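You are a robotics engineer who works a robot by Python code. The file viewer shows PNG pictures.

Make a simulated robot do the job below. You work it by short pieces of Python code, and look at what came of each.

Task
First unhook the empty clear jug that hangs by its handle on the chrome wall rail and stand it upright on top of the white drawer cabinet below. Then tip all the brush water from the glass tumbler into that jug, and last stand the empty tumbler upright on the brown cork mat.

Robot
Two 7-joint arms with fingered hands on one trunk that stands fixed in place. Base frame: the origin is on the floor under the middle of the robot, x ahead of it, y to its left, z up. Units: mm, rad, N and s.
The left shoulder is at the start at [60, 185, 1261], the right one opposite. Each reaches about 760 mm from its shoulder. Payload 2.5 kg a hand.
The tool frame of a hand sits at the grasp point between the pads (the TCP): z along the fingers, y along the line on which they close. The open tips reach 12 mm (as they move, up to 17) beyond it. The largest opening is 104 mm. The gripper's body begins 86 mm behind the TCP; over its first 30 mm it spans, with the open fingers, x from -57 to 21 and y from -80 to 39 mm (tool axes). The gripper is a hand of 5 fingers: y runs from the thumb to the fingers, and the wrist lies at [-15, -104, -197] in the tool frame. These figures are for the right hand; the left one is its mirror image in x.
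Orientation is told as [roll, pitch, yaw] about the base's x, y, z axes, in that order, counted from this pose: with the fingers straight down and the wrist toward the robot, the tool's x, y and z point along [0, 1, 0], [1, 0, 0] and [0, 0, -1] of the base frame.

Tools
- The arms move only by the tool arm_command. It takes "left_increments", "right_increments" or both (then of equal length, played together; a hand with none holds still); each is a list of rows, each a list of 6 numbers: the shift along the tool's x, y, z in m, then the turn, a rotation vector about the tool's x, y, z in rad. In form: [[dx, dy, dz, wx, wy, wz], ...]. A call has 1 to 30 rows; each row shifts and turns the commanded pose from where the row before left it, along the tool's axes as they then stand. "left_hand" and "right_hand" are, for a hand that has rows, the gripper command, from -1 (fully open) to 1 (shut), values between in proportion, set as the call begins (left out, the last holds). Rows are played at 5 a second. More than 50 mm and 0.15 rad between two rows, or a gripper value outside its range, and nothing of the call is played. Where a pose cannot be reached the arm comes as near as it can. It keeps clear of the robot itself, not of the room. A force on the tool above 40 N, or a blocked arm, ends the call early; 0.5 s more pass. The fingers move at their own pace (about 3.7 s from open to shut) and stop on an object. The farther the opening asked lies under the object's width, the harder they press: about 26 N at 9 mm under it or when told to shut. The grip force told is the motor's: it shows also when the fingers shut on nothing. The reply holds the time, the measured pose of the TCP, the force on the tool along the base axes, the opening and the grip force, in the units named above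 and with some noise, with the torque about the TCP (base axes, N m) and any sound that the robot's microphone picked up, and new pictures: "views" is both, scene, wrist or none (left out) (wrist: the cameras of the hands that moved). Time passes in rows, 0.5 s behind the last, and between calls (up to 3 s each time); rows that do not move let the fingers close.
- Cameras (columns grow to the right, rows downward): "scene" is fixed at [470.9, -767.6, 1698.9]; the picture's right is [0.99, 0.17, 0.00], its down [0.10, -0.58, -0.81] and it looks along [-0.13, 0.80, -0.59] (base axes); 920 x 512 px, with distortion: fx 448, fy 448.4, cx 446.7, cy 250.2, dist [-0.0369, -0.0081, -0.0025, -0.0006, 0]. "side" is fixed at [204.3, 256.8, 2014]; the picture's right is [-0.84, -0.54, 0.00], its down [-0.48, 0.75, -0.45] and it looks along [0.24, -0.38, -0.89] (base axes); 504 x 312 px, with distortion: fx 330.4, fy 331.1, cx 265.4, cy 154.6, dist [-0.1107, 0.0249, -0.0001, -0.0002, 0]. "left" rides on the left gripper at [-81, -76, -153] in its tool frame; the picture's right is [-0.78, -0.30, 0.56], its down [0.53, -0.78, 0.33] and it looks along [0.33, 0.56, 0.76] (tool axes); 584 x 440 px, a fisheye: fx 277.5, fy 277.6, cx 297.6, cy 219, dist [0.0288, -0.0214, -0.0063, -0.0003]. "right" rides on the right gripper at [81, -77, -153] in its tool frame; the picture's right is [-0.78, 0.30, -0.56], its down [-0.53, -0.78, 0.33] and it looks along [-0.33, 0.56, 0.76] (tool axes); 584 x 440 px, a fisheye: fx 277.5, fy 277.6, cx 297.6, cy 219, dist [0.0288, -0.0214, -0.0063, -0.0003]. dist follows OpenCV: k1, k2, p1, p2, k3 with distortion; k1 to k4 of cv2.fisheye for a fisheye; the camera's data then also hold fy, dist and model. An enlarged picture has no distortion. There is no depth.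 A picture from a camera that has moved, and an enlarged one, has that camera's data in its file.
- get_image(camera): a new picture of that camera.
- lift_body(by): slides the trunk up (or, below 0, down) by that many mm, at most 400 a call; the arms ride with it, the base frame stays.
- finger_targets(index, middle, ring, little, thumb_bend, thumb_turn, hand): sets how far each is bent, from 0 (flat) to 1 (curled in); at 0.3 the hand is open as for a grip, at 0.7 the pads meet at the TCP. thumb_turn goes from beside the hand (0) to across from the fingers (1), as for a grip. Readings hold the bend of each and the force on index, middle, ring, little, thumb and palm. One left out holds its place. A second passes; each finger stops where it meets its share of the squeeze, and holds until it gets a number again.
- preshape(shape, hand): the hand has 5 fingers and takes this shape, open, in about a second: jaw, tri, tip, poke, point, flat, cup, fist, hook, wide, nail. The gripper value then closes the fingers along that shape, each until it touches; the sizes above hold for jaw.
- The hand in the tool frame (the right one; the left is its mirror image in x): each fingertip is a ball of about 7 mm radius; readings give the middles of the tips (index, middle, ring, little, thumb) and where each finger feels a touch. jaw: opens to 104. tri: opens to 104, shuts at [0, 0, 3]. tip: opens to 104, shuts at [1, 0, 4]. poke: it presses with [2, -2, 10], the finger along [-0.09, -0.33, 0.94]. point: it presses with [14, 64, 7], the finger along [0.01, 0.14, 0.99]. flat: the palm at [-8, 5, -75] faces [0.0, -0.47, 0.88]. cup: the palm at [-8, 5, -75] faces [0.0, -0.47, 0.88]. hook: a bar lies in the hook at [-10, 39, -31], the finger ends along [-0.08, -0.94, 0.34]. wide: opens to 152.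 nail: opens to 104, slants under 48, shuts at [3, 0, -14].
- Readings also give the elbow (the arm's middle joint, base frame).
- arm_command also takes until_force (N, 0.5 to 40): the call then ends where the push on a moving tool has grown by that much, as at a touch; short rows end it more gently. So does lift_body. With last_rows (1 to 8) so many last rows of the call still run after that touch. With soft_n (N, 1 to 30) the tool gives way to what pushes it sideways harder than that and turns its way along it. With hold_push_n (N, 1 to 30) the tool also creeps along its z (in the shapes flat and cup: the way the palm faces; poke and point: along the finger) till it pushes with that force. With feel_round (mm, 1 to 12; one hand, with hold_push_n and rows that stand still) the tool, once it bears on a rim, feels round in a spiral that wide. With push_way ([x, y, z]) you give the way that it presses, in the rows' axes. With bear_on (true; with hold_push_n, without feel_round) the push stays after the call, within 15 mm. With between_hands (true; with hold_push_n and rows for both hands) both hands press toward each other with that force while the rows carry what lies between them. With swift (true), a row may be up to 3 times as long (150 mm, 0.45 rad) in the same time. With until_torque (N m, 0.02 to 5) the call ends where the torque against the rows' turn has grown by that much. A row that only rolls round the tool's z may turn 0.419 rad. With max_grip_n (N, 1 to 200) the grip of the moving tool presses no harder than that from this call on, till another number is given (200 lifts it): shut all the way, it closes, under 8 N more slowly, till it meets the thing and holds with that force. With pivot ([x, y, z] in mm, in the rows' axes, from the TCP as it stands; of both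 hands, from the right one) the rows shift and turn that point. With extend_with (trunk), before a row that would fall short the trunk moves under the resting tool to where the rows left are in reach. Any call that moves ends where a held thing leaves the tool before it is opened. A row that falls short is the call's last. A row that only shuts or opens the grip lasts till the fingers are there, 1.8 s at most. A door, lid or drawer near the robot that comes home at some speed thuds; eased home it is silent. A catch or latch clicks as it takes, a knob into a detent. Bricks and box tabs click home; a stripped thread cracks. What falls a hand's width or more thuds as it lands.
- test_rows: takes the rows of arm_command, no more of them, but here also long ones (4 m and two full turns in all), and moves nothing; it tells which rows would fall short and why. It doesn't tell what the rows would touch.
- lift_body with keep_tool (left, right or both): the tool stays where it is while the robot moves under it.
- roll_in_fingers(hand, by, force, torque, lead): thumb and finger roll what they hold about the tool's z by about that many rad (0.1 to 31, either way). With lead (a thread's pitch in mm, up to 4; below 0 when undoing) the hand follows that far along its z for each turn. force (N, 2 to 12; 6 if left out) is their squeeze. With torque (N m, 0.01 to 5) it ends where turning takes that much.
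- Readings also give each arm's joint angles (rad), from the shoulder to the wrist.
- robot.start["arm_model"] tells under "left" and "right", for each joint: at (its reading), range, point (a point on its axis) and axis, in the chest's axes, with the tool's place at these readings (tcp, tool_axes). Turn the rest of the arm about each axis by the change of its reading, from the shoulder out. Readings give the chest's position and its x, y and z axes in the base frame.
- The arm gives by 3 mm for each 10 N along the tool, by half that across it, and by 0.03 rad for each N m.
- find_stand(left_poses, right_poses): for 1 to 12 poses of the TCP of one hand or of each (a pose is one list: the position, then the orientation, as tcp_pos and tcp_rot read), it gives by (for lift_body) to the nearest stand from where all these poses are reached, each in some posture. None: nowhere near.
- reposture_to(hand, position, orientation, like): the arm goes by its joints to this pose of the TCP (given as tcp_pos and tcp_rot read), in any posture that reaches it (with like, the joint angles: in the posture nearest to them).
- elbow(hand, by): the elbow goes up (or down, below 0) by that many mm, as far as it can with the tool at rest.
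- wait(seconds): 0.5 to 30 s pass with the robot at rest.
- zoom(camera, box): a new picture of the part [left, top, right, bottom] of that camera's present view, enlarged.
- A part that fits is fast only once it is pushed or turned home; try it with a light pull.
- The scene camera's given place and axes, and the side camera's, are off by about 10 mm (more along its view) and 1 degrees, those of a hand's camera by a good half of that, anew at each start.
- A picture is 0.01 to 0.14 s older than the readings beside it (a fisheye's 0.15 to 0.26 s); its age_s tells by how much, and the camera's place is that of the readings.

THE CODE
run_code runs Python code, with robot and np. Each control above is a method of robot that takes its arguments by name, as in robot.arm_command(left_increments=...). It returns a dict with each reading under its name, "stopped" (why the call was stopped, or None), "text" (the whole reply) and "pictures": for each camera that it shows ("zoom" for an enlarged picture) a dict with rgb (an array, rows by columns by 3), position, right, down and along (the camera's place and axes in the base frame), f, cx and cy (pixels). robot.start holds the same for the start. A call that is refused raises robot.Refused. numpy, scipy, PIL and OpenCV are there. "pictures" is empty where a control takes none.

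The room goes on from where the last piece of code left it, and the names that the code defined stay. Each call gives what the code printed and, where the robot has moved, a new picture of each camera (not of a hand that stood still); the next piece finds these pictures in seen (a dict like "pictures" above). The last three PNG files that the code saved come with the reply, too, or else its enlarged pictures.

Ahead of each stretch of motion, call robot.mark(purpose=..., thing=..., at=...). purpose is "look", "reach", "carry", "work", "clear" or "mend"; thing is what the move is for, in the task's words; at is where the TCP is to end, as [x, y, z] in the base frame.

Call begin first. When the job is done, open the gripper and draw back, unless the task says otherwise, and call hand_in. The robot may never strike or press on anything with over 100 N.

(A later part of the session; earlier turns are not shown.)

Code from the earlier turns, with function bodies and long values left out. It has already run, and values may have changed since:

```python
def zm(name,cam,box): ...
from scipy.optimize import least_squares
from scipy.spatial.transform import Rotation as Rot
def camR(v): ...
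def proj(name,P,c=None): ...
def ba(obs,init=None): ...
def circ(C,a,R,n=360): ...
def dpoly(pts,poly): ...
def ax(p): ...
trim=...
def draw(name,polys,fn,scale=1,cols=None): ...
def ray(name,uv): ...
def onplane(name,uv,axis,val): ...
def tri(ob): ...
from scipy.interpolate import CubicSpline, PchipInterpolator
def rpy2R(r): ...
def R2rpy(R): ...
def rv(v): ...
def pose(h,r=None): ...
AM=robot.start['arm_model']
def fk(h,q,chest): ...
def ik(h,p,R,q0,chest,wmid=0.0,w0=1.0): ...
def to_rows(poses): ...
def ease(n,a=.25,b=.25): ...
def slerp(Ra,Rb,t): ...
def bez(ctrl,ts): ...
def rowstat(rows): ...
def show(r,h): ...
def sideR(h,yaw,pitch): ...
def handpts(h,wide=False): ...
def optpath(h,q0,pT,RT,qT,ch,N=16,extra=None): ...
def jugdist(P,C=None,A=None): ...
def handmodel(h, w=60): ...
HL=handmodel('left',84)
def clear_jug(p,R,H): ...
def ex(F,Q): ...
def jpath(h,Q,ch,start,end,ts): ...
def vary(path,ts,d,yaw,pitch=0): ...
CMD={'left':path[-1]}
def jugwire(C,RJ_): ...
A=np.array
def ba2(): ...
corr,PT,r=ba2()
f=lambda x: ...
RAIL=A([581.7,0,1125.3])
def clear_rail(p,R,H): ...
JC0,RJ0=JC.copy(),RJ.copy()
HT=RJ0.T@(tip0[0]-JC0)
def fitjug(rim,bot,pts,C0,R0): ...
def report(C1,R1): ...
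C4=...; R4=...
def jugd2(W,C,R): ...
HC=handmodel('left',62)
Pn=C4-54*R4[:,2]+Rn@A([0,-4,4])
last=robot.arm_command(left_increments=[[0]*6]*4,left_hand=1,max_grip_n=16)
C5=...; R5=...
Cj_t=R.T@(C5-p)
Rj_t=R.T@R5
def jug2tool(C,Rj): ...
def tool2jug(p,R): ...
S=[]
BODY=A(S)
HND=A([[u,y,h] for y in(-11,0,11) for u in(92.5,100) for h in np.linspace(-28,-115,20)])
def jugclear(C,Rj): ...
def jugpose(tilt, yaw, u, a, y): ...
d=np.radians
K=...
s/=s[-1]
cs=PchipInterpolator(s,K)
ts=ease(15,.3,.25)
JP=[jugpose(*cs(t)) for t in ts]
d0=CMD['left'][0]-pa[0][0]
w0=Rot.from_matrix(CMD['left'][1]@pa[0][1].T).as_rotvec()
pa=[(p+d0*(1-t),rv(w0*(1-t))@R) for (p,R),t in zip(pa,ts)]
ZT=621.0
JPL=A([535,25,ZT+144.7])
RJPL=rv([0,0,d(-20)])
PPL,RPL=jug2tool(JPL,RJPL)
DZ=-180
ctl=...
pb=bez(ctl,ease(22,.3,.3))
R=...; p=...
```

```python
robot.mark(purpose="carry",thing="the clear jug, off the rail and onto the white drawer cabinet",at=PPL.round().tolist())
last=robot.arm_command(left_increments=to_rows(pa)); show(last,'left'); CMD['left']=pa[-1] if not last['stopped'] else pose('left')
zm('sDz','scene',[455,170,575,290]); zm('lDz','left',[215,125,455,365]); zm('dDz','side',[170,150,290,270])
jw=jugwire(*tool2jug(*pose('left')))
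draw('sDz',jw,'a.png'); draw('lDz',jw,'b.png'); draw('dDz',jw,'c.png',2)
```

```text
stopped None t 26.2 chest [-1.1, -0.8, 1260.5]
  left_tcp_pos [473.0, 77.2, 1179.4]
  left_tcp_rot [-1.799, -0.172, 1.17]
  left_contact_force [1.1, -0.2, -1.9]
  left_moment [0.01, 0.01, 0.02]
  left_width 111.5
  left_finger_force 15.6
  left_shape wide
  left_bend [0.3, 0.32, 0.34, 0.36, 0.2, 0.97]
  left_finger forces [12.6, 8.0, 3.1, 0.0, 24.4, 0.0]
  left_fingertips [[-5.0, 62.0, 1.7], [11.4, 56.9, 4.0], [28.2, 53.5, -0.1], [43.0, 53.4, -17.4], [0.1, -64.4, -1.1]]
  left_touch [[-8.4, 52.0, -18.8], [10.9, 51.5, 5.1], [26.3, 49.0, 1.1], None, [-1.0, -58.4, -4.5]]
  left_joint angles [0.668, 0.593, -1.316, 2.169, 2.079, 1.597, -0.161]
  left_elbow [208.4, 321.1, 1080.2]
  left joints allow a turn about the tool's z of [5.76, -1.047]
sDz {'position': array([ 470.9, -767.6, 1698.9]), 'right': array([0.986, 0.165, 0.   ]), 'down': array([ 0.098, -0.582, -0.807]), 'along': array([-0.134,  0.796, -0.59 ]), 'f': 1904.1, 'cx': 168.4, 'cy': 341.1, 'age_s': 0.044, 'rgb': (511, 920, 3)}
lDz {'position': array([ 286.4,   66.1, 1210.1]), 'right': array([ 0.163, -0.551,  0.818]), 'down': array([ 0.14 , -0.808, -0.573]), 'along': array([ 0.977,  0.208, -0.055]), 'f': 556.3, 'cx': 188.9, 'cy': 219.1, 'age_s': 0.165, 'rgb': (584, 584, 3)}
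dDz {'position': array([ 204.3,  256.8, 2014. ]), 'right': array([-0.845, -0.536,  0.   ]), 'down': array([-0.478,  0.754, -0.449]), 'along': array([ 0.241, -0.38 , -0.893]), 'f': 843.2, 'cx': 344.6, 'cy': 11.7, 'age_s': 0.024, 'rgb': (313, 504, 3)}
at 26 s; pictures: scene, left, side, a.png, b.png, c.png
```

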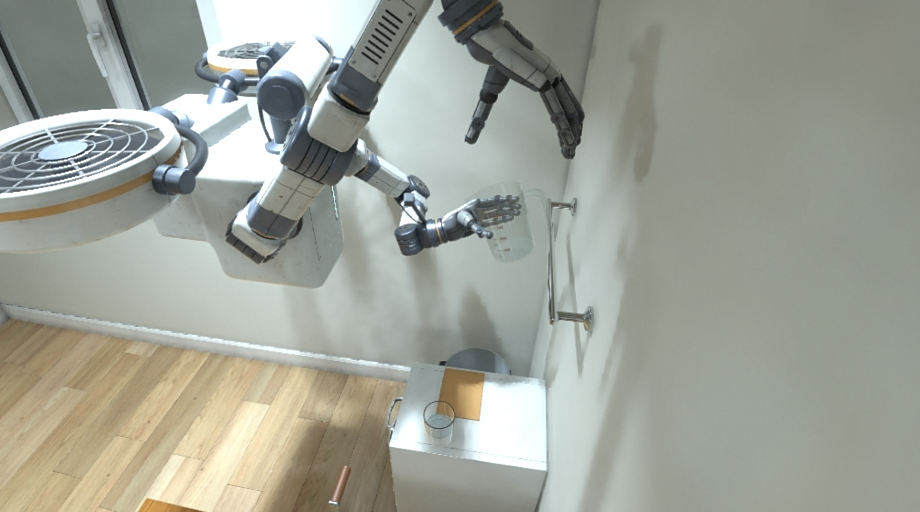

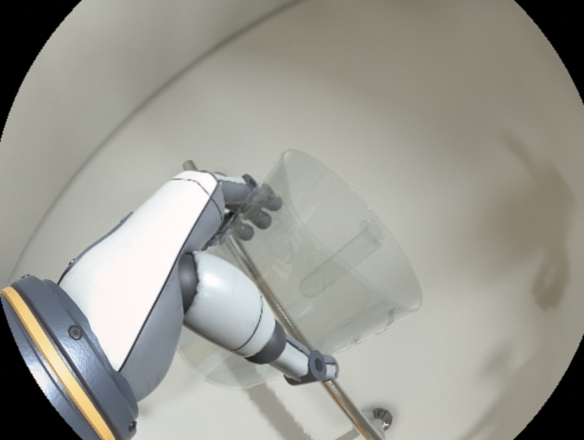

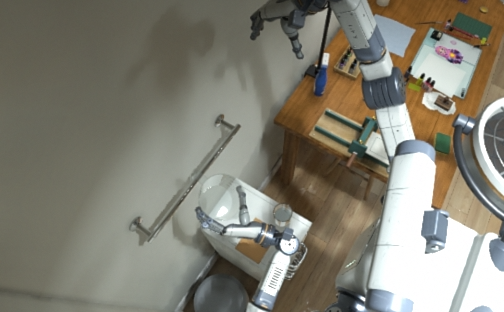

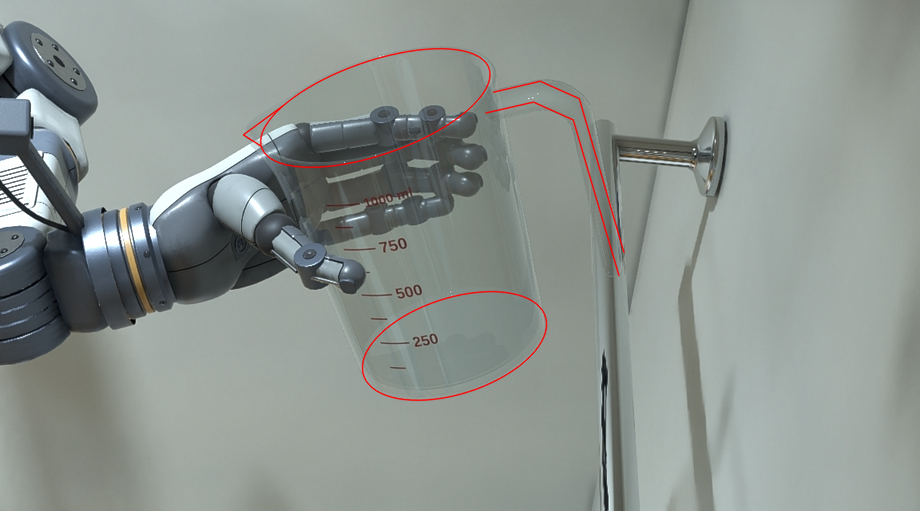

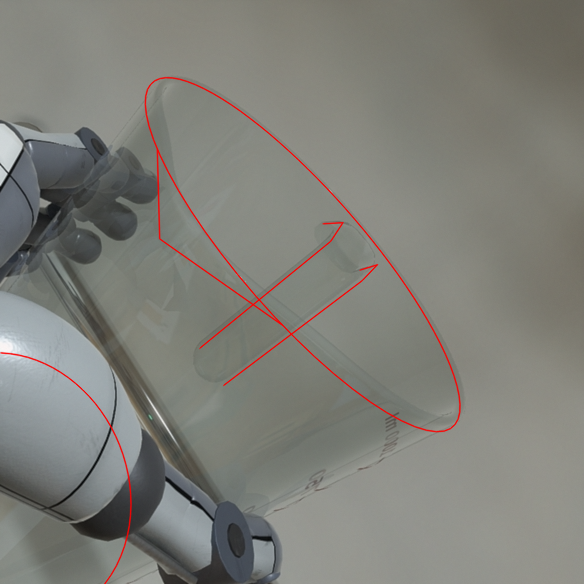

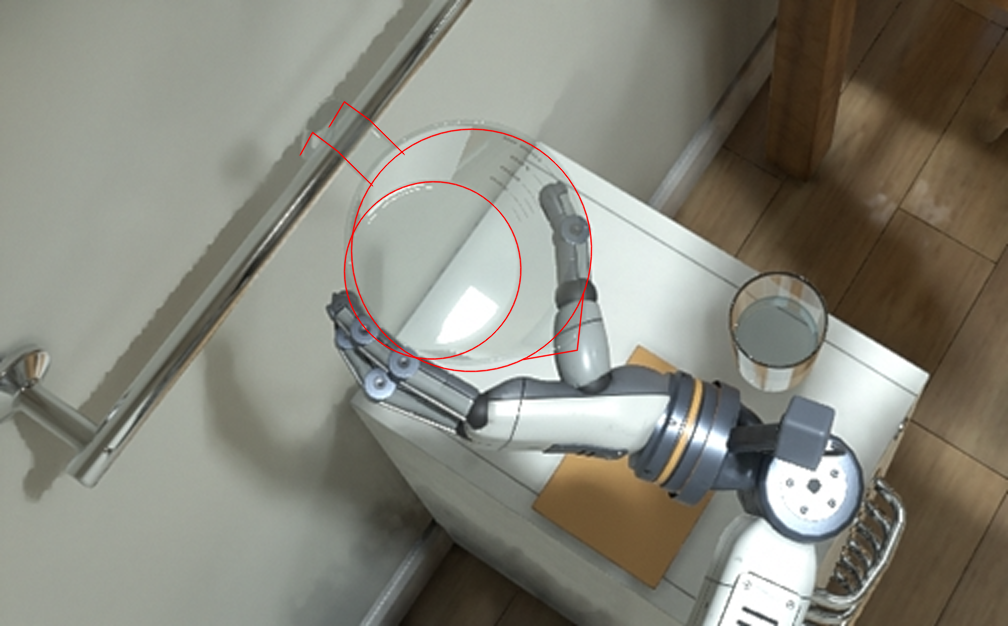

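```python
f=lambda x: np.concatenate([dpoly(p,proj(n,circ(x[:3],np.array([0,0,1.]),x[3]))) for n,p in trim.items()])
rt=least_squares(f,[366,-116,718,40]); print(rt.x)
TC=rt.x[:3].copy(); TRAD=rt.x[3]
RT=sideR('right',d(40),d(20)); PTG=A([TC[0],TC[1],ZT+58])+3*RT[:,2]
def ik_sw(h,p,R,ch,q0,out):
    # posture with the elbow swung outward by the given angle
    sgn=1 if h=='left' else -1
    S_=ch+A([60,185*sgn,0]); W=p+R@A([15*sgn,-104,-197]); n=(W-S_)/np.linalg.norm(W-S_)
    o=A([0,sgn,0.]); o-=n*(o@n); o/=np.linalg.norm(o); dn=np.cross(o,n)*sgn
    e=np.cos(out)*dn+np.sin(out)*o; nn=np.cross(n,e); rg=A(AM[h]['range'])
    def f(q):
        pp,RR,pts=fk(h,q,ch); return np.r_[pp-p,200*Rot.from_matrix(RR@R.T).as_rotvec(),.1*(pts[3]-S_)@nn]
    r=least_squares(f,q0); return r.x,fk(h,r.x,ch)[2][3],W
ch0=A(last['chest position'])
print('left now',ik_sw('left',*pose('left'),ch0,A(last['left_joint angles']),d(50)))
for dz in(-150,-180,-230):
    ch=ch0+[0,0,dz]
    for out in (25,50):
        q=A([0,.3,-.3,1.6,.5,.3,-1.5]); print('dz',dz,'out',out)
        seq=[('pre',PTG-70*RT[:,2]+[0,0,30],RT),('grasp',PTG,RT),('lift',PTG+[60,20,110],RT)]
        for th in(57,90,118):
            Rq=rv([-d(th),0,0]); lip=A([535,5,790.]); seq.append((th,lip+Rq@(PTG-TC-[0,40,0]),Rq@RT))
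        seq.append(('up',A([430,-30,780.]),RT)); seq.append(('mat',A([407,16,684.]),RT))
        for nm,p,R in seq:
            q,E,W=ik_sw('right',p,R,ch,q,d(out)); print('  ',nm,q.round(2),'E',E.round(),'W',W.round(),'vise',np.linalg.norm(E-[232,-364,865]).round())
```

```text
[ 368.776 -119.513  712.583   39.687]
left now (array([ 0.261,  0.409, -0.883,  2.167,  1.903,  1.216, -0.331]), array([ 136.864,  277.359, 1018.529]), array([ 263.414,   65.724, 1103.295]))
dz -150 out 25
   pre [-0.77  0.38 -0.22  1.96  1.27  0.37  0.33] E [-103. -283.  917.] W [ 108. -203.  785.] vise 349.0
   grasp [-0.48  0.26 -0.36  1.63  1.2   0.41  0.36] E [ -46. -248.  869.] W [ 158. -160.  731.] vise 301.0
   lift [-0.37  0.27 -0.37  2.02  2.29  0.51 -0.77] E [ -17. -251.  859.] W [ 218. -140.  841.] vise 274.0
   57 [ 0.13 -0.01 -0.6   1.62  1.99  0.89 -1.59] E [ 110. -171.  845.] W [325. -23. 868.] vise 230.0
   90 [ 0.18 -0.13 -0.66  1.5   1.71  0.96 -1.99] E [ 121. -139.  851.] W [325.  24. 871.] vise 252.0
   118 [ 0.21 -0.23 -0.68  1.32  1.43  0.97 -2.25] E [ 127. -112.  859.] W [325.  59. 853.] vise 273.0
   up [-0.3   0.12 -0.54  1.91  2.06  0.59 -0.69] E [  -5. -208.  848.] W [217. -73. 833.] vise 284.0
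   mat [-0.27 -0.03 -0.57  1.42  1.34  0.57  0.02] E [   2. -166.  846.] W [194. -27. 737.] vise 304.0
dz -150 out 50
   pre [-0.62  0.71 -0.56  1.96  1.59  0.74  0.23] E [ -49. -354.  928.] W [ 108. -203.  785.] vise 288.0
   grasp [-0.3   0.53 -0.74  1.63  1.59  0.73  0.25] E [   1. -310.  877.] W [ 158. -160.  731.] vise 237.0
   lift [-0.16  0.58 -0.7   2.02  2.2   0.81 -0.39] E [  37. -324.  879.] W [ 218. -140.  841.] vise 200.0
   57 [ 0.34  0.21 -0.93  1.62  2.19  1.17 -1.4 ] E [ 160. -226.  863.] W [325. -23. 868.] vise 155.0
   90 [ 0.39  0.07 -0.98  1.5   1.99  1.25 -1.9 ] E [ 172. -188.  864.] W [325.  24. 871.] vise 186.0
   118 [ 0.4  -0.06 -1.01  1.32  1.77  1.24 -2.24] E [ 174. -153.  868.] W [325.  59. 853.] vise 218.0
   up [-0.07  0.39 -0.86  1.91  2.11  0.91 -0.43] E [  53. -275.  855.] W [217. -73. 833.] vise 200.0
   mat [-0.08  0.17 -0.92  1.42  1.69  0.86 -0.01] E [  49. -216.  842.] W [194. -27. 737.] vise 237.0
dz -180 out 25
   pre [-0.83  0.4  -0.19  2.1   1.5   0.35  0.1 ] E [-112. -287.  897.] W [ 108. -203.  785.] vise 354.0
   grasp [-0.53  0.28 -0.35  1.79  1.44  0.39  0.11] E [ -57. -254.  846.] W [ 158. -160.  731.] vise 310.0
   lift [-0.36  0.28 -0.37  2.14  2.43  0.59 -0.92] E [ -16. -255.  830.] W [ 218. -140.  841.] vise 274.0
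   57 [ 0.16 -0.   -0.61  1.72  2.08  0.96 -1.71] E [ 117. -173.  816.] W [325. -23. 868.] vise 228.0
   90 [ 0.2  -0.12 -0.68  1.6   1.81  1.01 -2.12] E [ 128. -141.  823.] W [325.  24. 871.] vise 250.0
   118 [ 0.22 -0.22 -0.71  1.43  1.53  0.98 -2.39] E [ 131. -115.  829.] W [325.  59. 853.] vise 271.0
   up [-0.3   0.13 -0.55  2.03  2.19  0.67 -0.84] E [  -4. -211.  818.] W [217. -73. 833.] vise 285.0
   mat [-0.31 -0.01 -0.59  1.58  1.52  0.57 -0.2 ] E [  -7. -171.  818.] W [194. -27. 737.] vise 311.0
dz -180 out 50
   pre [-0.68  0.75 -0.5   2.1   1.69  0.73  0.12] E [ -56. -363.  911.] W [ 108. -203.  785.] vise 292.0
   grasp [-0.35  0.57 -0.71  1.79  1.71  0.73  0.11] E [  -6. -321.  855.] W [ 158. -160.  731.] vise 243.0
   lift [-0.15  0.61 -0.69  2.14  2.31  0.87 -0.5 ] E [  39. -330.  852.] W [ 218. -140.  841.] vise 196.0
   57 [ 0.38  0.23 -0.93  1.72  2.27  1.23 -1.49] E [ 170. -231.  838.] W [325. -23. 868.] vise 149.0
   90 [ 0.43  0.09 -0.99  1.6   2.06  1.31 -2.  ] E [ 182. -192.  839.] W [325.  24. 871.] vise 181.0
   118 [ 0.44 -0.04 -1.02  1.43  1.84  1.27 -2.35] E [ 182. -159.  841.] W [325.  59. 853.] vise 212.0
   up [-0.05  0.41 -0.86  2.03  2.2   0.98 -0.54] E [  58. -279.  826.] W [217. -73. 833.] vise 197.0
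   mat [-0.1   0.21 -0.92  1.58  1.8   0.88 -0.16] E [  44. -226.  813.] W [194. -27. 737.] vise 239.0
dz -230 out 25
   pre [-0.91  0.42 -0.14  2.31  1.9   0.36 -0.31] E [-124. -294.  863.] W [ 108. -203.  785.] vise 363.0
   grasp [-0.59  0.31 -0.32  2.02  1.85  0.4  -0.33] E [ -70. -262.  805.] W [ 158. -160.  731.] vise 325.0
   lift [-0.32  0.3  -0.37  2.31  2.6   0.76 -1.1 ] E [  -6. -259.  778.] W [ 218. -140.  841.] vise 274.0
   57 [ 0.23  0.01 -0.64  1.85  2.22  1.09 -1.87] E [ 136. -176.  771.] W [325. -23. 868.] vise 231.0
   90 [ 0.28 -0.11 -0.72  1.73  1.95  1.11 -2.3 ] E [ 147. -143.  778.] W [325.  24. 871.] vise 252.0
   118 [ 0.28 -0.21 -0.75  1.57  1.7   1.03 -2.6 ] E [ 145. -118.  783.] W [325.  59. 853.] vise 274.0
   up [-0.25  0.14 -0.58  2.2   2.34  0.83 -1.03] E [   8. -213.  766.] W [217. -73. 833.] vise 288.0
   mat [-0.34  0.01 -0.62  1.81  1.79  0.62 -0.53] E [ -16. -177.  771.] W [194. -27. 737.] vise 325.0
dz -230 out 50
   pre [-0.78  0.8  -0.4   2.31  1.86  0.74 -0.07] E [ -65. -374.  880.] W [ 108. -203.  785.] vise 297.0
   grasp [-0.4   0.63 -0.65  2.02  1.9   0.76 -0.13] E [ -15. -336.  817.] W [ 158. -160.  731.] vise 253.0
   lift [-0.11  0.64 -0.66  2.31  2.48  0.99 -0.67] E [  51. -338.  806.] W [ 218. -140.  841.] vise 192.0
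   57 [ 0.47  0.25 -0.94  1.85  2.39  1.35 -1.62] E [ 191. -237.  800.] W [325. -23. 868.] vise 149.0
   90 [ 0.52  0.1  -1.01  1.73  2.17  1.4  -2.13] E [ 204. -197.  802.] W [325.  24. 871.] vise 181.0
   118 [ 0.52 -0.01 -1.04  1.57  1.97  1.34 -2.51] E [ 201. -165.  801.] W [325.  59. 853.] vise 211.0
   up [ 0.01  0.43 -0.87  2.2   2.34  1.12 -0.7 ] E [  74. -284.  779.] W [217. -73. 833.] vise 197.0
   mat [-0.1   0.25 -0.93  1.81  1.95  0.95 -0.38] E [  43. -237.  765.] W [194. -27. 737.] vise 248.0
at 26 s; pictures: none, as the robot has not moved
```

```python
DZ=-160
ctl=[CMD['left'],(CMD['left'][0]+[-75,25,5],rv([0,0,d(-25)])@rv([0,-d(12),0])@Rj_t.T),(A([428,70,1100.]),rv([0,0,d(-30)])@Rj_t.T),(A([440,50,930.]),rv([0,0,d(-24)])@Rj_t.T),(PPL+[-5,0,25-DZ],RPL)]
pb=bez(ctl,ease(21,.3,.3))
print([jugclear(*tool2jug(*x)) for x in pb]); print(rowstat(to_rows(pb)))
t=robot.test_rows(left_increments=to_rows(pb))['text']; print(t)
if t.startswith('every'):
    robot.mark(purpose="carry",thing="the clear jug, onto the white drawer cabinet",at=PPL.round().tolist())
    last=robot.arm_command(left_increments=to_rows(pb)); show(last,'left'); CMD['left']=pb[-1]
    if not last['stopped'] and np.linalg.norm(pose('left')[0]-pb[-1][0])<5 and last['left_finger_force']>10:
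        last=robot.lift_body(by=DZ); show(last,'left'); CMD['left']=(pb[-1][0]+[0,0,DZ],pb[-1][1])
    zm('sEz','scene',[440,330,570,450]); zm('lEz','left',[160,130,450,420]); zm('dEz','side',[185,170,295,280])
    jw=jugwire(*tool2jug(*pose('left')))+[A([PT[k] for k in('mFL','mBL','mBR','mFR','mFL')]),A([PT[k] for k in('cBL','cBR')])]
    draw('sEz',jw,'a.png'); draw('lEz',jw[:-2]+[A([PT['mBL'],PT['mBR']]),jw[-1]],'b.png',1.5); draw('dEz',jw,'c.png',2)
```

```text
[(25, 25, 64), (27, 25, 67), (35, 25, 73), (46, 25, 83), (59, 26, 94), (71, 29, 104), (82, 35, 113), (89, 44, 118), (93, 50, 122), (93, 53, 123), (91, 52, 122), (86, 55, 119), (84, 68, 114), (90, 86, 107), (101, 108, 98), (115, 130, 87), (130, 151, 73), (143, 168, 59), (154, 181, 45), (161, 190, 33), (164, 194, 25), (166, 196, 22)]
(21, np.float64(27.530908915426835), np.float64(0.06005650993299933))
every row is in reach
left fingertips at the last pose, as now bent (base frame): [[571.0, 73.0, 903.0], [569.0, 70.0, 886.0], [563.0, 72.0, 870.0], [548.0, 83.0, 857.0], [493.0, -25.0, 890.0]]
stopped None t 30.9 chest [-1.1, -0.8, 1261.5]
  left_tcp_pos [532.7, 25.4, 893.2]
  left_tcp_rot [-1.43, -0.063, 0.911]
  left_contact_force [0.5, -0.3, -2.3]
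  left_moment [0.01, 0.06, -0.02]
  left_width 111.5
  left_finger_force 16.5
  left_shape wide
  left_bend [0.29, 0.32, 0.34, 0.36, 0.2, 0.97]
  left_finger forces [12.2, 8.0, 3.2, 0.0, 23.9, 0.0]
  left_fingertips [[-5.9, 62.1, 1.1], [11.4, 56.9, 4.0], [28.2, 53.5, -0.1], [43.0, 53.4, -17.4], [0.1, -64.4, -1.1]]
  left_touch [[-7.6, 52.3, -18.7], [10.7, 52.1, 5.2], [27.2, 48.9, 0.3], None, [-1.8, -58.0, -3.4]]
  left_joint angles [0.564, 0.326, -1.489, 1.22, 2.08, 1.119, 0.398]
  left_elbow [200.3, 254.8, 1040.1]
  left joints allow a turn about the tool's z of [1.047, -0.873]
stopped None t 33.4 chest [0.7, -0.5, 1101.0]
  left_tcp_pos [533.3, 25.8, 735.1]
  left_tcp_rot [-1.43, -0.063, 0.911]
  left_contact_force [0.1, -0.1, -2.1]
  left_moment [0.0, -0.01, 0.02]
  left_width 112.1
  left_finger_force 15.5
  left_shape wide
  left_bend [0.31, 0.32, 0.34, 0.36, 0.2, 0.97]
  left_finger forces [10.4, 8.5, 3.1, 0.1, 22.6, 0.0]
  left_fingertips [[-5.0, 60.8, 1.3], [11.4, 56.9, 4.0], [28.2, 53.5, -0.1], [43.0, 53.4, -17.4], [0.1, -64.4, -1.1]]
  left_touch [[-7.8, 52.4, -19.5], [10.4, 52.3, 5.1], [26.7, 48.5, 1.1], None, [-0.6, -58.2, -4.3]]
  left_joint angles [0.564, 0.328, -1.491, 1.227, 2.084, 1.121, 0.393]
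  left_elbow [202.4, 250.4, 882.1]
sEz {'position': array([ 470.9, -767.6, 1698.9]), 'right': array([0.986, 0.165, 0.   ]), 'down': array([ 0.098, -0.582, -0.807]), 'along': array([-0.134,  0.796, -0.59 ]), 'f': 1864.3, 'cx': 213.5, 'cy': -332.6, 'age_s': 0.038, 'rgb': (511, 920, 3)}
lEz {'position': array([372.6,  45.4, 831.1]), 'right': array([ 0.314, -0.672,  0.67 ]), 'down': array([-0.253, -0.74 , -0.624]), 'along': array([ 0.915,  0.026, -0.402]), 'f': 405.8, 'cx': 272.5, 'cy': 161.3, 'age_s': 0.159, 'rgb': (584, 584, 3)}
dEz {'position': array([ 204.3,  256.8, 2014. ]), 'right': array([-0.845, -0.536,  0.   ]), 'down': array([-0.478,  0.754, -0.449]), 'along': array([ 0.241, -0.38 , -0.893]), 'f': 917.6, 'cx': 324.2, 'cy': -42.8, 'age_s': 0.018, 'rgb': (313, 504, 3)}
at 33 s; pictures: scene, right, left, side, a.png, b.png, c.png
```

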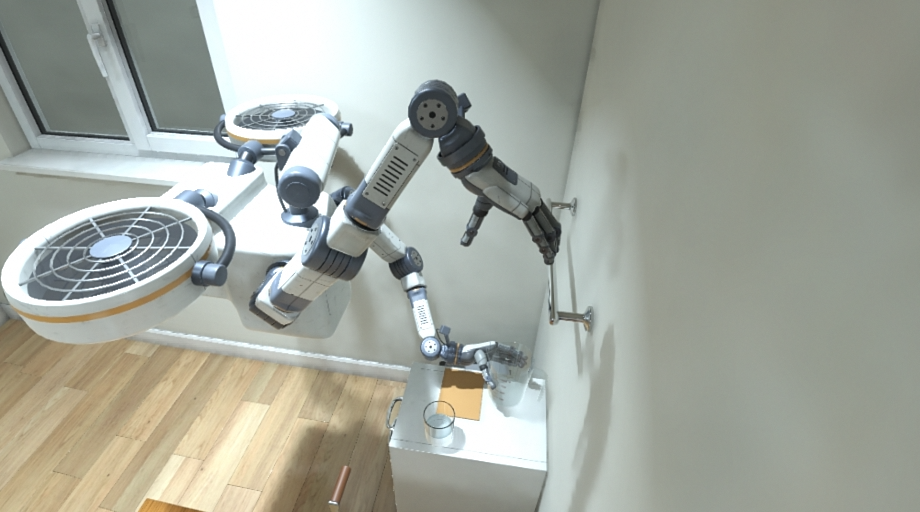

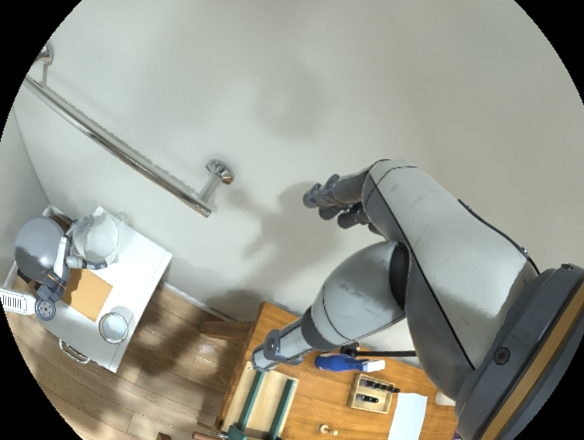

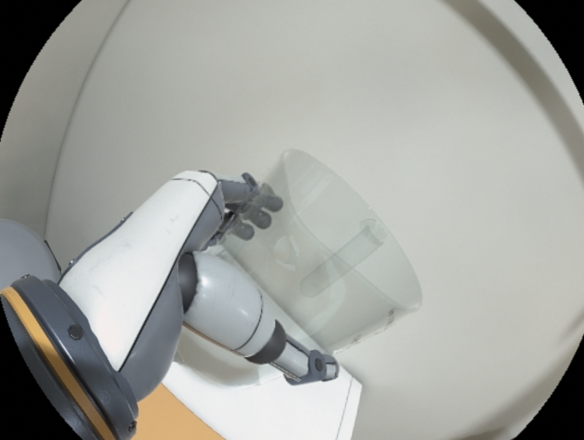

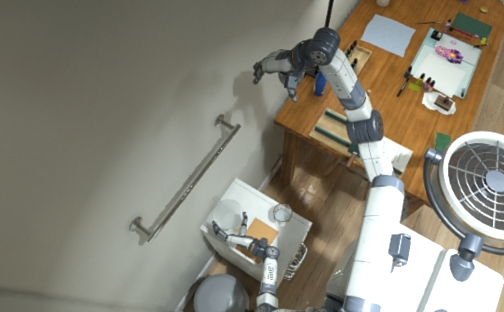

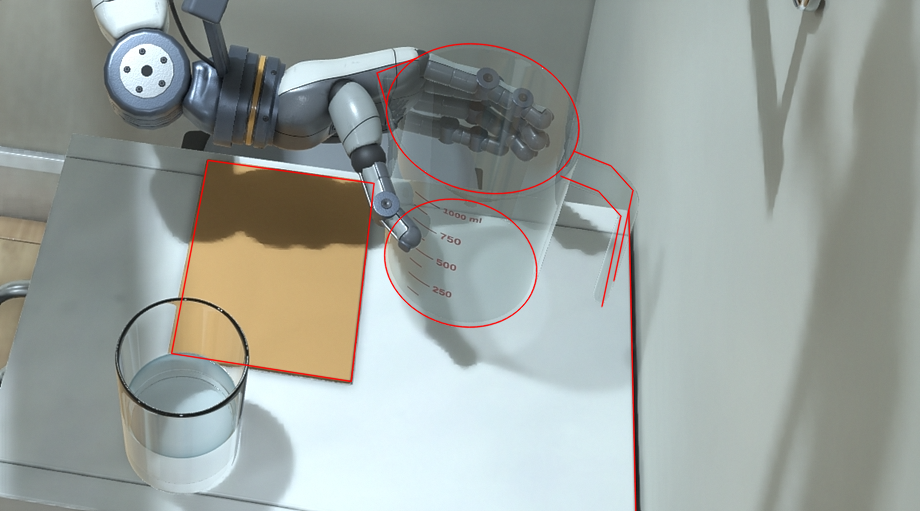

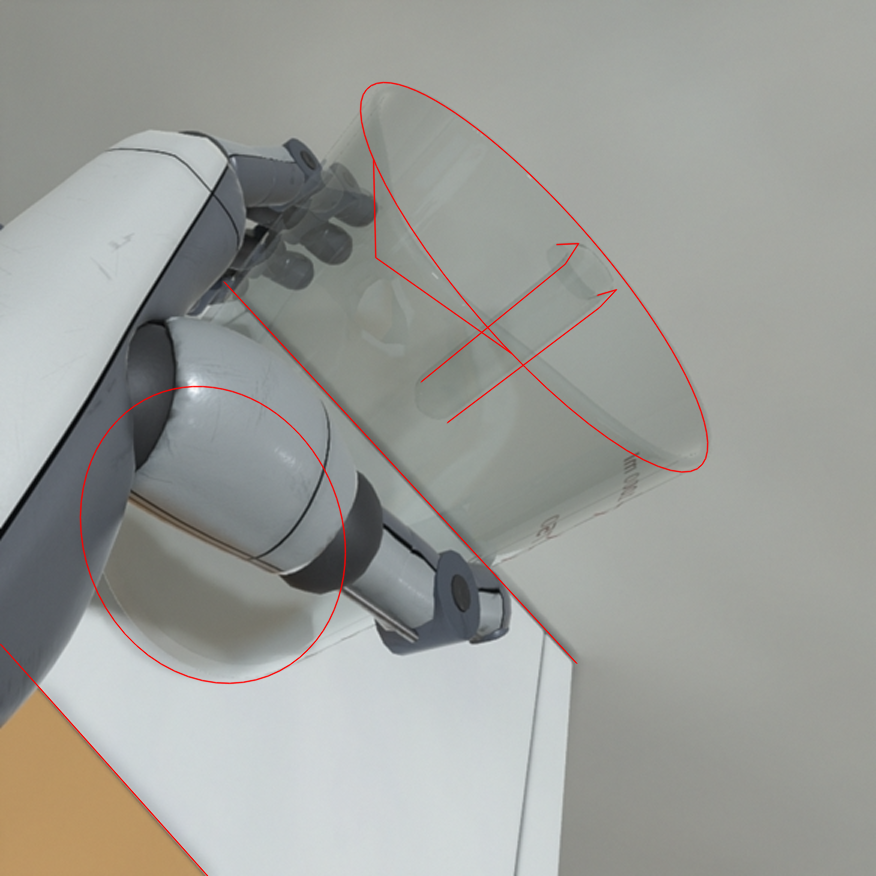

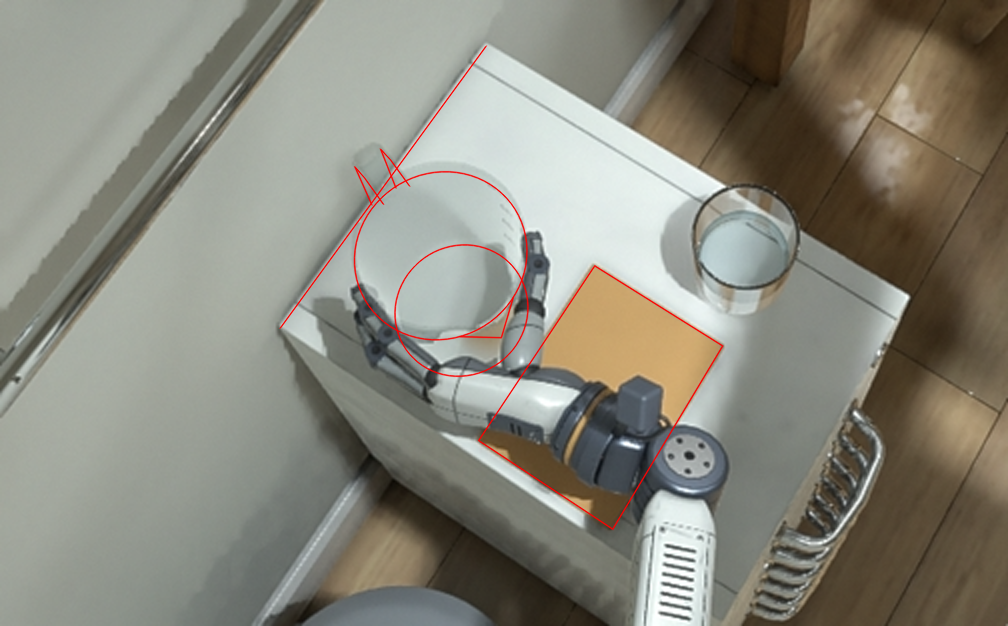

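```python
p,R=CMD['left']
path=[(p,R)]+[(p+A(o),R) for o in ([1,-1,-5],[2,-2,-10],[3,-3,-15],[3,-3,-19],[3,-3,-22],[3,-3,-24.5],[3,-3,-27],[3,-3,-29.5],[3,-3,-32],[3,-3,-34.5],[3,-3,-37])]
last=robot.arm_command(left_increments=to_rows(path),until_force=3.5); show(last,'left')
CMD['left']=pose('left'); print(tool2jug(*pose('left')))
zm('sFz','scene',[470,335,560,425]); zm('lFz','left',[160,130,450,420])
jw=jugwire(*tool2jug(*pose('left')))
draw('sFz',jw,'a.png'); draw('lFz',jw,'b.png',1.5)
```

```text
stopped stopped in row 10 (left hand): the force on the tool changed by as much as was asked; the commanded pose now lies on the row's line, as far along as the tool got t 35.8 chest [0.4, -0.4, 1100.9]
  left_tcp_pos [535.2, 22.3, 705.5]
  left_tcp_rot [-1.429, -0.066, 0.911]
  left_contact_force [1.0, -0.5, 1.1]
  left_moment [0.07, -0.07, -0.01]
  left_width 112.5
  left_finger_force 16.6
  left_shape wide
  left_bend [0.31, 0.32, 0.34, 0.36, 0.2, 0.96]
  left_finger forces [10.0, 8.3, 3.1, 0.0, 22.1, 0.0]
  left_fingertips [[-6.2, 62.4, 1.0], [11.4, 56.9, 4.0], [26.9, 53.7, -0.3], [43.0, 53.4, -17.4], [-0.5, -63.6, -1.3]]
  left_touch [[-9.0, 51.7, -19.7], [9.6, 51.9, 5.3], [25.5, 48.3, 0.4], None, [-0.3, -58.8, -3.9]]
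  left_joint angles [0.546, 0.236, -1.501, 1.019, 2.011, 1.091, 0.52]
  left_elbow [199.6, 231.3, 874.0]
  left joints allow a turn about the tool's z of [0.698, -0.873]
  stopped in row 10 (left hand) the force on the tool changed by as much as was asked; the commanded pose now lies on the row's line, as far along as the tool got
(array([532.427,  21.744, 762.352]), array([[ 0.938,  0.346, -0.002],
       [-0.346,  0.938,  0.001],
       [ 0.002, -0.   ,  1.   ]]))
sFz {'position': array([ 470.9, -767.6, 1698.9]), 'right': array([0.986, 0.165, 0.   ]), 'down': array([ 0.098, -0.582, -0.807]), 'along': array([-0.134,  0.796, -0.59 ]), 'f': 2493.1, 'cx': 75.9, 'cy': -472.9, 'age_s': 0.034, 'rgb': (511, 920, 3)}
lFz {'position': array([374.7,  42.1, 801.7]), 'right': array([ 0.313, -0.673,  0.671]), 'down': array([-0.25 , -0.74 , -0.625]), 'along': array([ 0.916,  0.028, -0.399]), 'f': 405.8, 'cx': 272.5, 'cy': 161.3, 'age_s': 0.155, 'rgb': (584, 584, 3)}
at 36 s; pictures: scene, left, side, a.png, b.png
```

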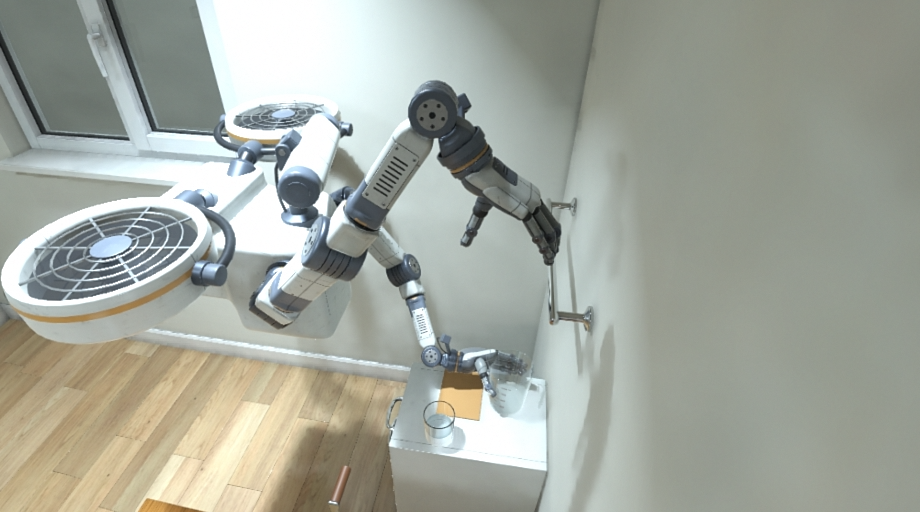

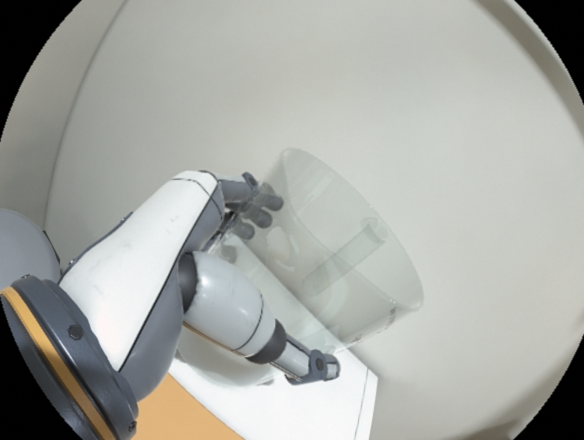

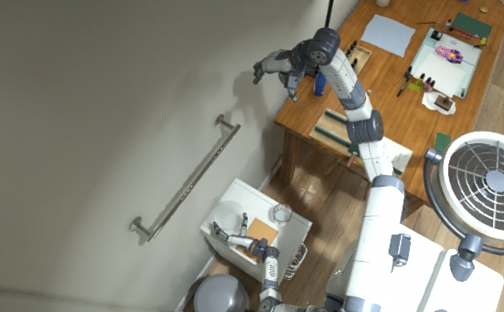

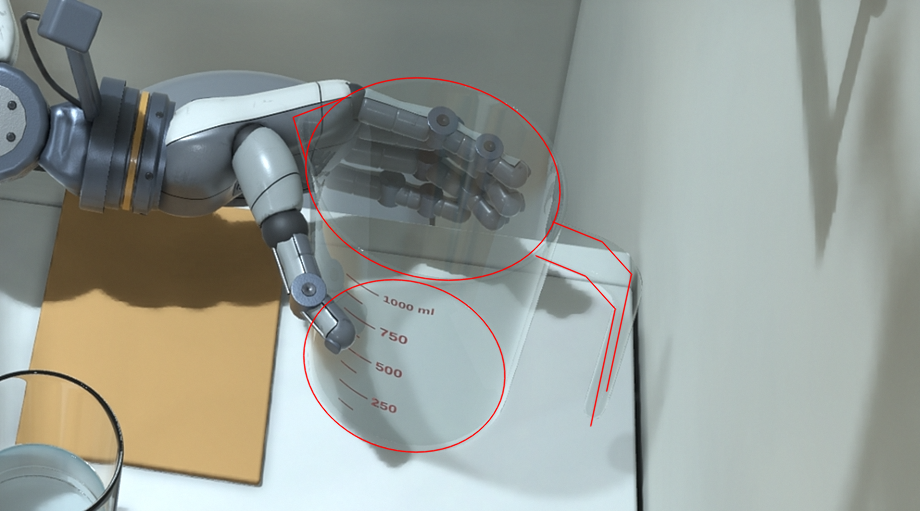

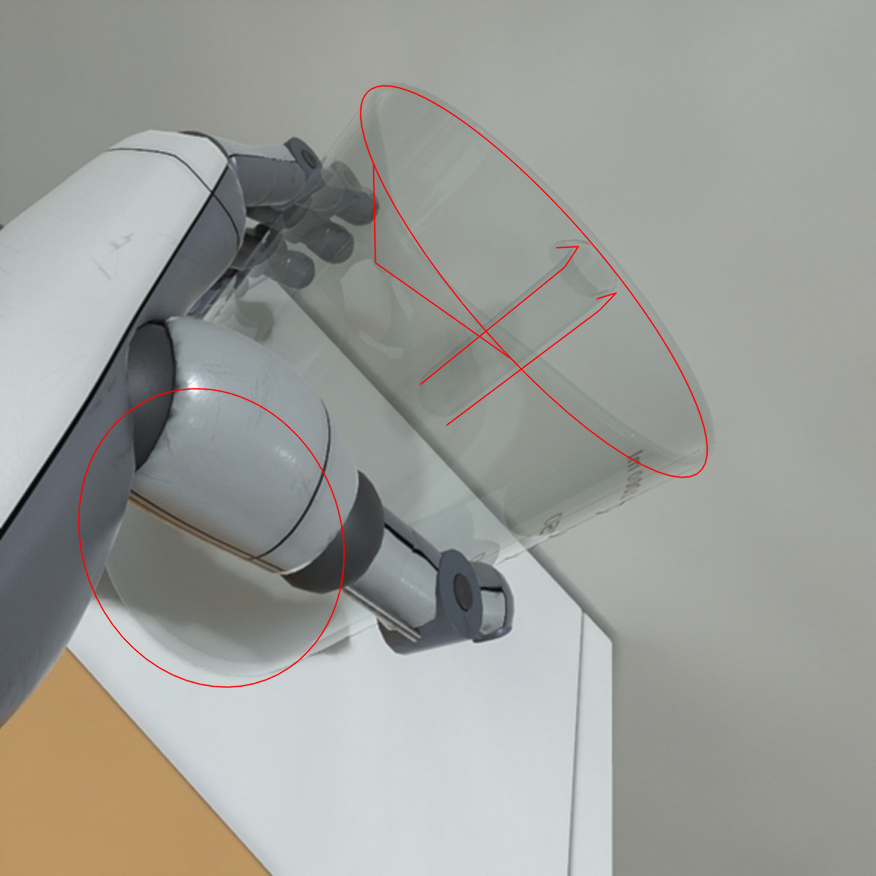

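```python
JCP,JRP=tool2jug(*pose('left')); JCP=JCP+[1.5,0,1]
p,R=CMD['left']
PLR=A([400,235,790.]); RLR=rv([0,0,d(5)])@R
path=bez([(p,R),(p-85*R[:,2],R),(p-140*R[:,2]+[0,20,15],R),(PLR,RLR)],ease(14,.35,.3))
print([round((jugd2(a+HL[:,:3]@b.T,JCP,JRP)-HL[:,3]).min()) for a,b in path],rowstat(to_rows(path)))
t=robot.test_rows(left_increments=to_rows(path))['text']; print(t)
robot.mark(purpose="clear",thing="the clear jug on the cabinet",at=PLR.tolist())
last=robot.arm_command(left_increments=[[0]*6],left_hand=-1); show(last,'left')
if t.startswith('every') and last['left_width']>135 and max(last['left_finger forces'])<0.6:
    last=robot.arm_command(left_increments=to_rows(path)); show(last,'left'); CMD['left']=path[-1]
zm('sGz','scene',[470,335,560,425]); zm('rGz','right',[60,205,160,350]); zm('lGz','left',[200,180,460,440])
```

```text
[2, 4, 10, 21, 35, 49, 60, 71, 84, 98, 115, 133, 151, 164, 169] (14, np.float64(27.96869781518309), np.float64(0.015764655004915123))
every row is in reach
left fingertips at the last pose, as now bent (base frame): [[434.0, 284.0, 800.0], [433.0, 282.0, 783.0], [426.0, 283.0, 768.0], [410.0, 294.0, 754.0], [365.0, 181.0, 788.0]]
stopped None t 37.2 chest [0.5, -0.4, 1100.9]
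  left_tcp_pos [535.2, 22.3, 705.3]
  left_tcp_rot [-1.429, -0.061, 0.911]
  left_contact_force [0.9, -0.2, -0.2]
  left_mean force [-0.32, 0.08, 0.39]
  left_moment [0.03, 0.0, -0.02]
  left_width 151.6
  left_finger_force 0.2
  left_shape wide
  left_bend [0.14, 0.16, 0.13, 0.02, 0.0, 1.0]
  left_finger forces [0.0, 0.0, 0.0, 0.1, 0.1, 0.0]
  left_fingertips [[-5.9, 82.0, -13.8], [10.9, 82.9, -13.8], [27.1, 83.1, -17.3], [44.8, 75.0, -34.9], [-0.3, -83.8, -14.8]]
  left_joint angles [0.546, 0.237, -1.499, 1.021, 2.012, 1.089, 0.52]
  left_elbow [199.6, 231.3, 874.0]
  left joints allow a turn about the tool's z of [0.698, -0.873]
stopped None t 40.4 chest [0.5, -0.4, 1101.1]
  left_tcp_pos [401.9, 234.5, 790.4]
  left_tcp_rot [-1.426, -0.062, 0.997]
  left_contact_force [-0.1, -0.8, 0.2]
  left_moment [0.02, 0.01, 0.02]
  left_width 151.7
  left_finger_force 0.0
  left_shape wide
  left_bend [0.14, 0.16, 0.13, 0.02, 0.0, 1.0]
  left_finger forces [0.0, 0.1, 0.0, 0.0, 0.0, 0.0]
  left_fingertips [[-5.9, 82.0, -13.8], [10.9, 82.9, -13.8], [27.1, 83.1, -17.3], [44.4, 75.7, -35.2], [-0.3, -83.8, -14.8]]
  left_joint angles [0.297, 1.154, -1.484, 1.946, 1.941, 1.295, 0.569]
  left_elbow [99.2, 425.7, 978.3]
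  left joints allow a turn about the tool's z of [4.189, -1.222]
sGz {'position': array([ 470.9, -767.6, 1698.9]), 'right': array([0.986, 0.165, 0.   ]), 'down': array([ 0.098, -0.582, -0.807]), 'along': array([-0.134,  0.796, -0.59 ]), 'f': 2493.1, 'cx': 75.9, 'cy': -472.9, 'age_s': 0.02, 'rgb': (511, 920, 3)}
rGz {'position': array([ 405.4, -140.7, 1469.4]), 'right': array([ 0.296, -0.776,  0.557]), 'down': array([-0.777, -0.534, -0.332]), 'along': array([ 0.555, -0.335, -0.761]), 'f': 749.0, 'cx': 977.1, 'cy': 50.2, 'age_s': 0.169, 'rgb': (584, 584, 3)}
lGz {'position': array([240.7, 239.4, 888.8]), 'right': array([ 0.375, -0.644,  0.667]), 'down': array([-0.19 , -0.758, -0.624]), 'along': array([ 0.907,  0.107, -0.407]), 'f': 424.1, 'cx': 202.4, 'cy': 67.2, 'age_s': 0.174, 'rgb': (584, 584, 3)}
at 40 s; pictures: scene, left, side, 131_zoom.png, 132_zoom.png, 133_zoom.png
```

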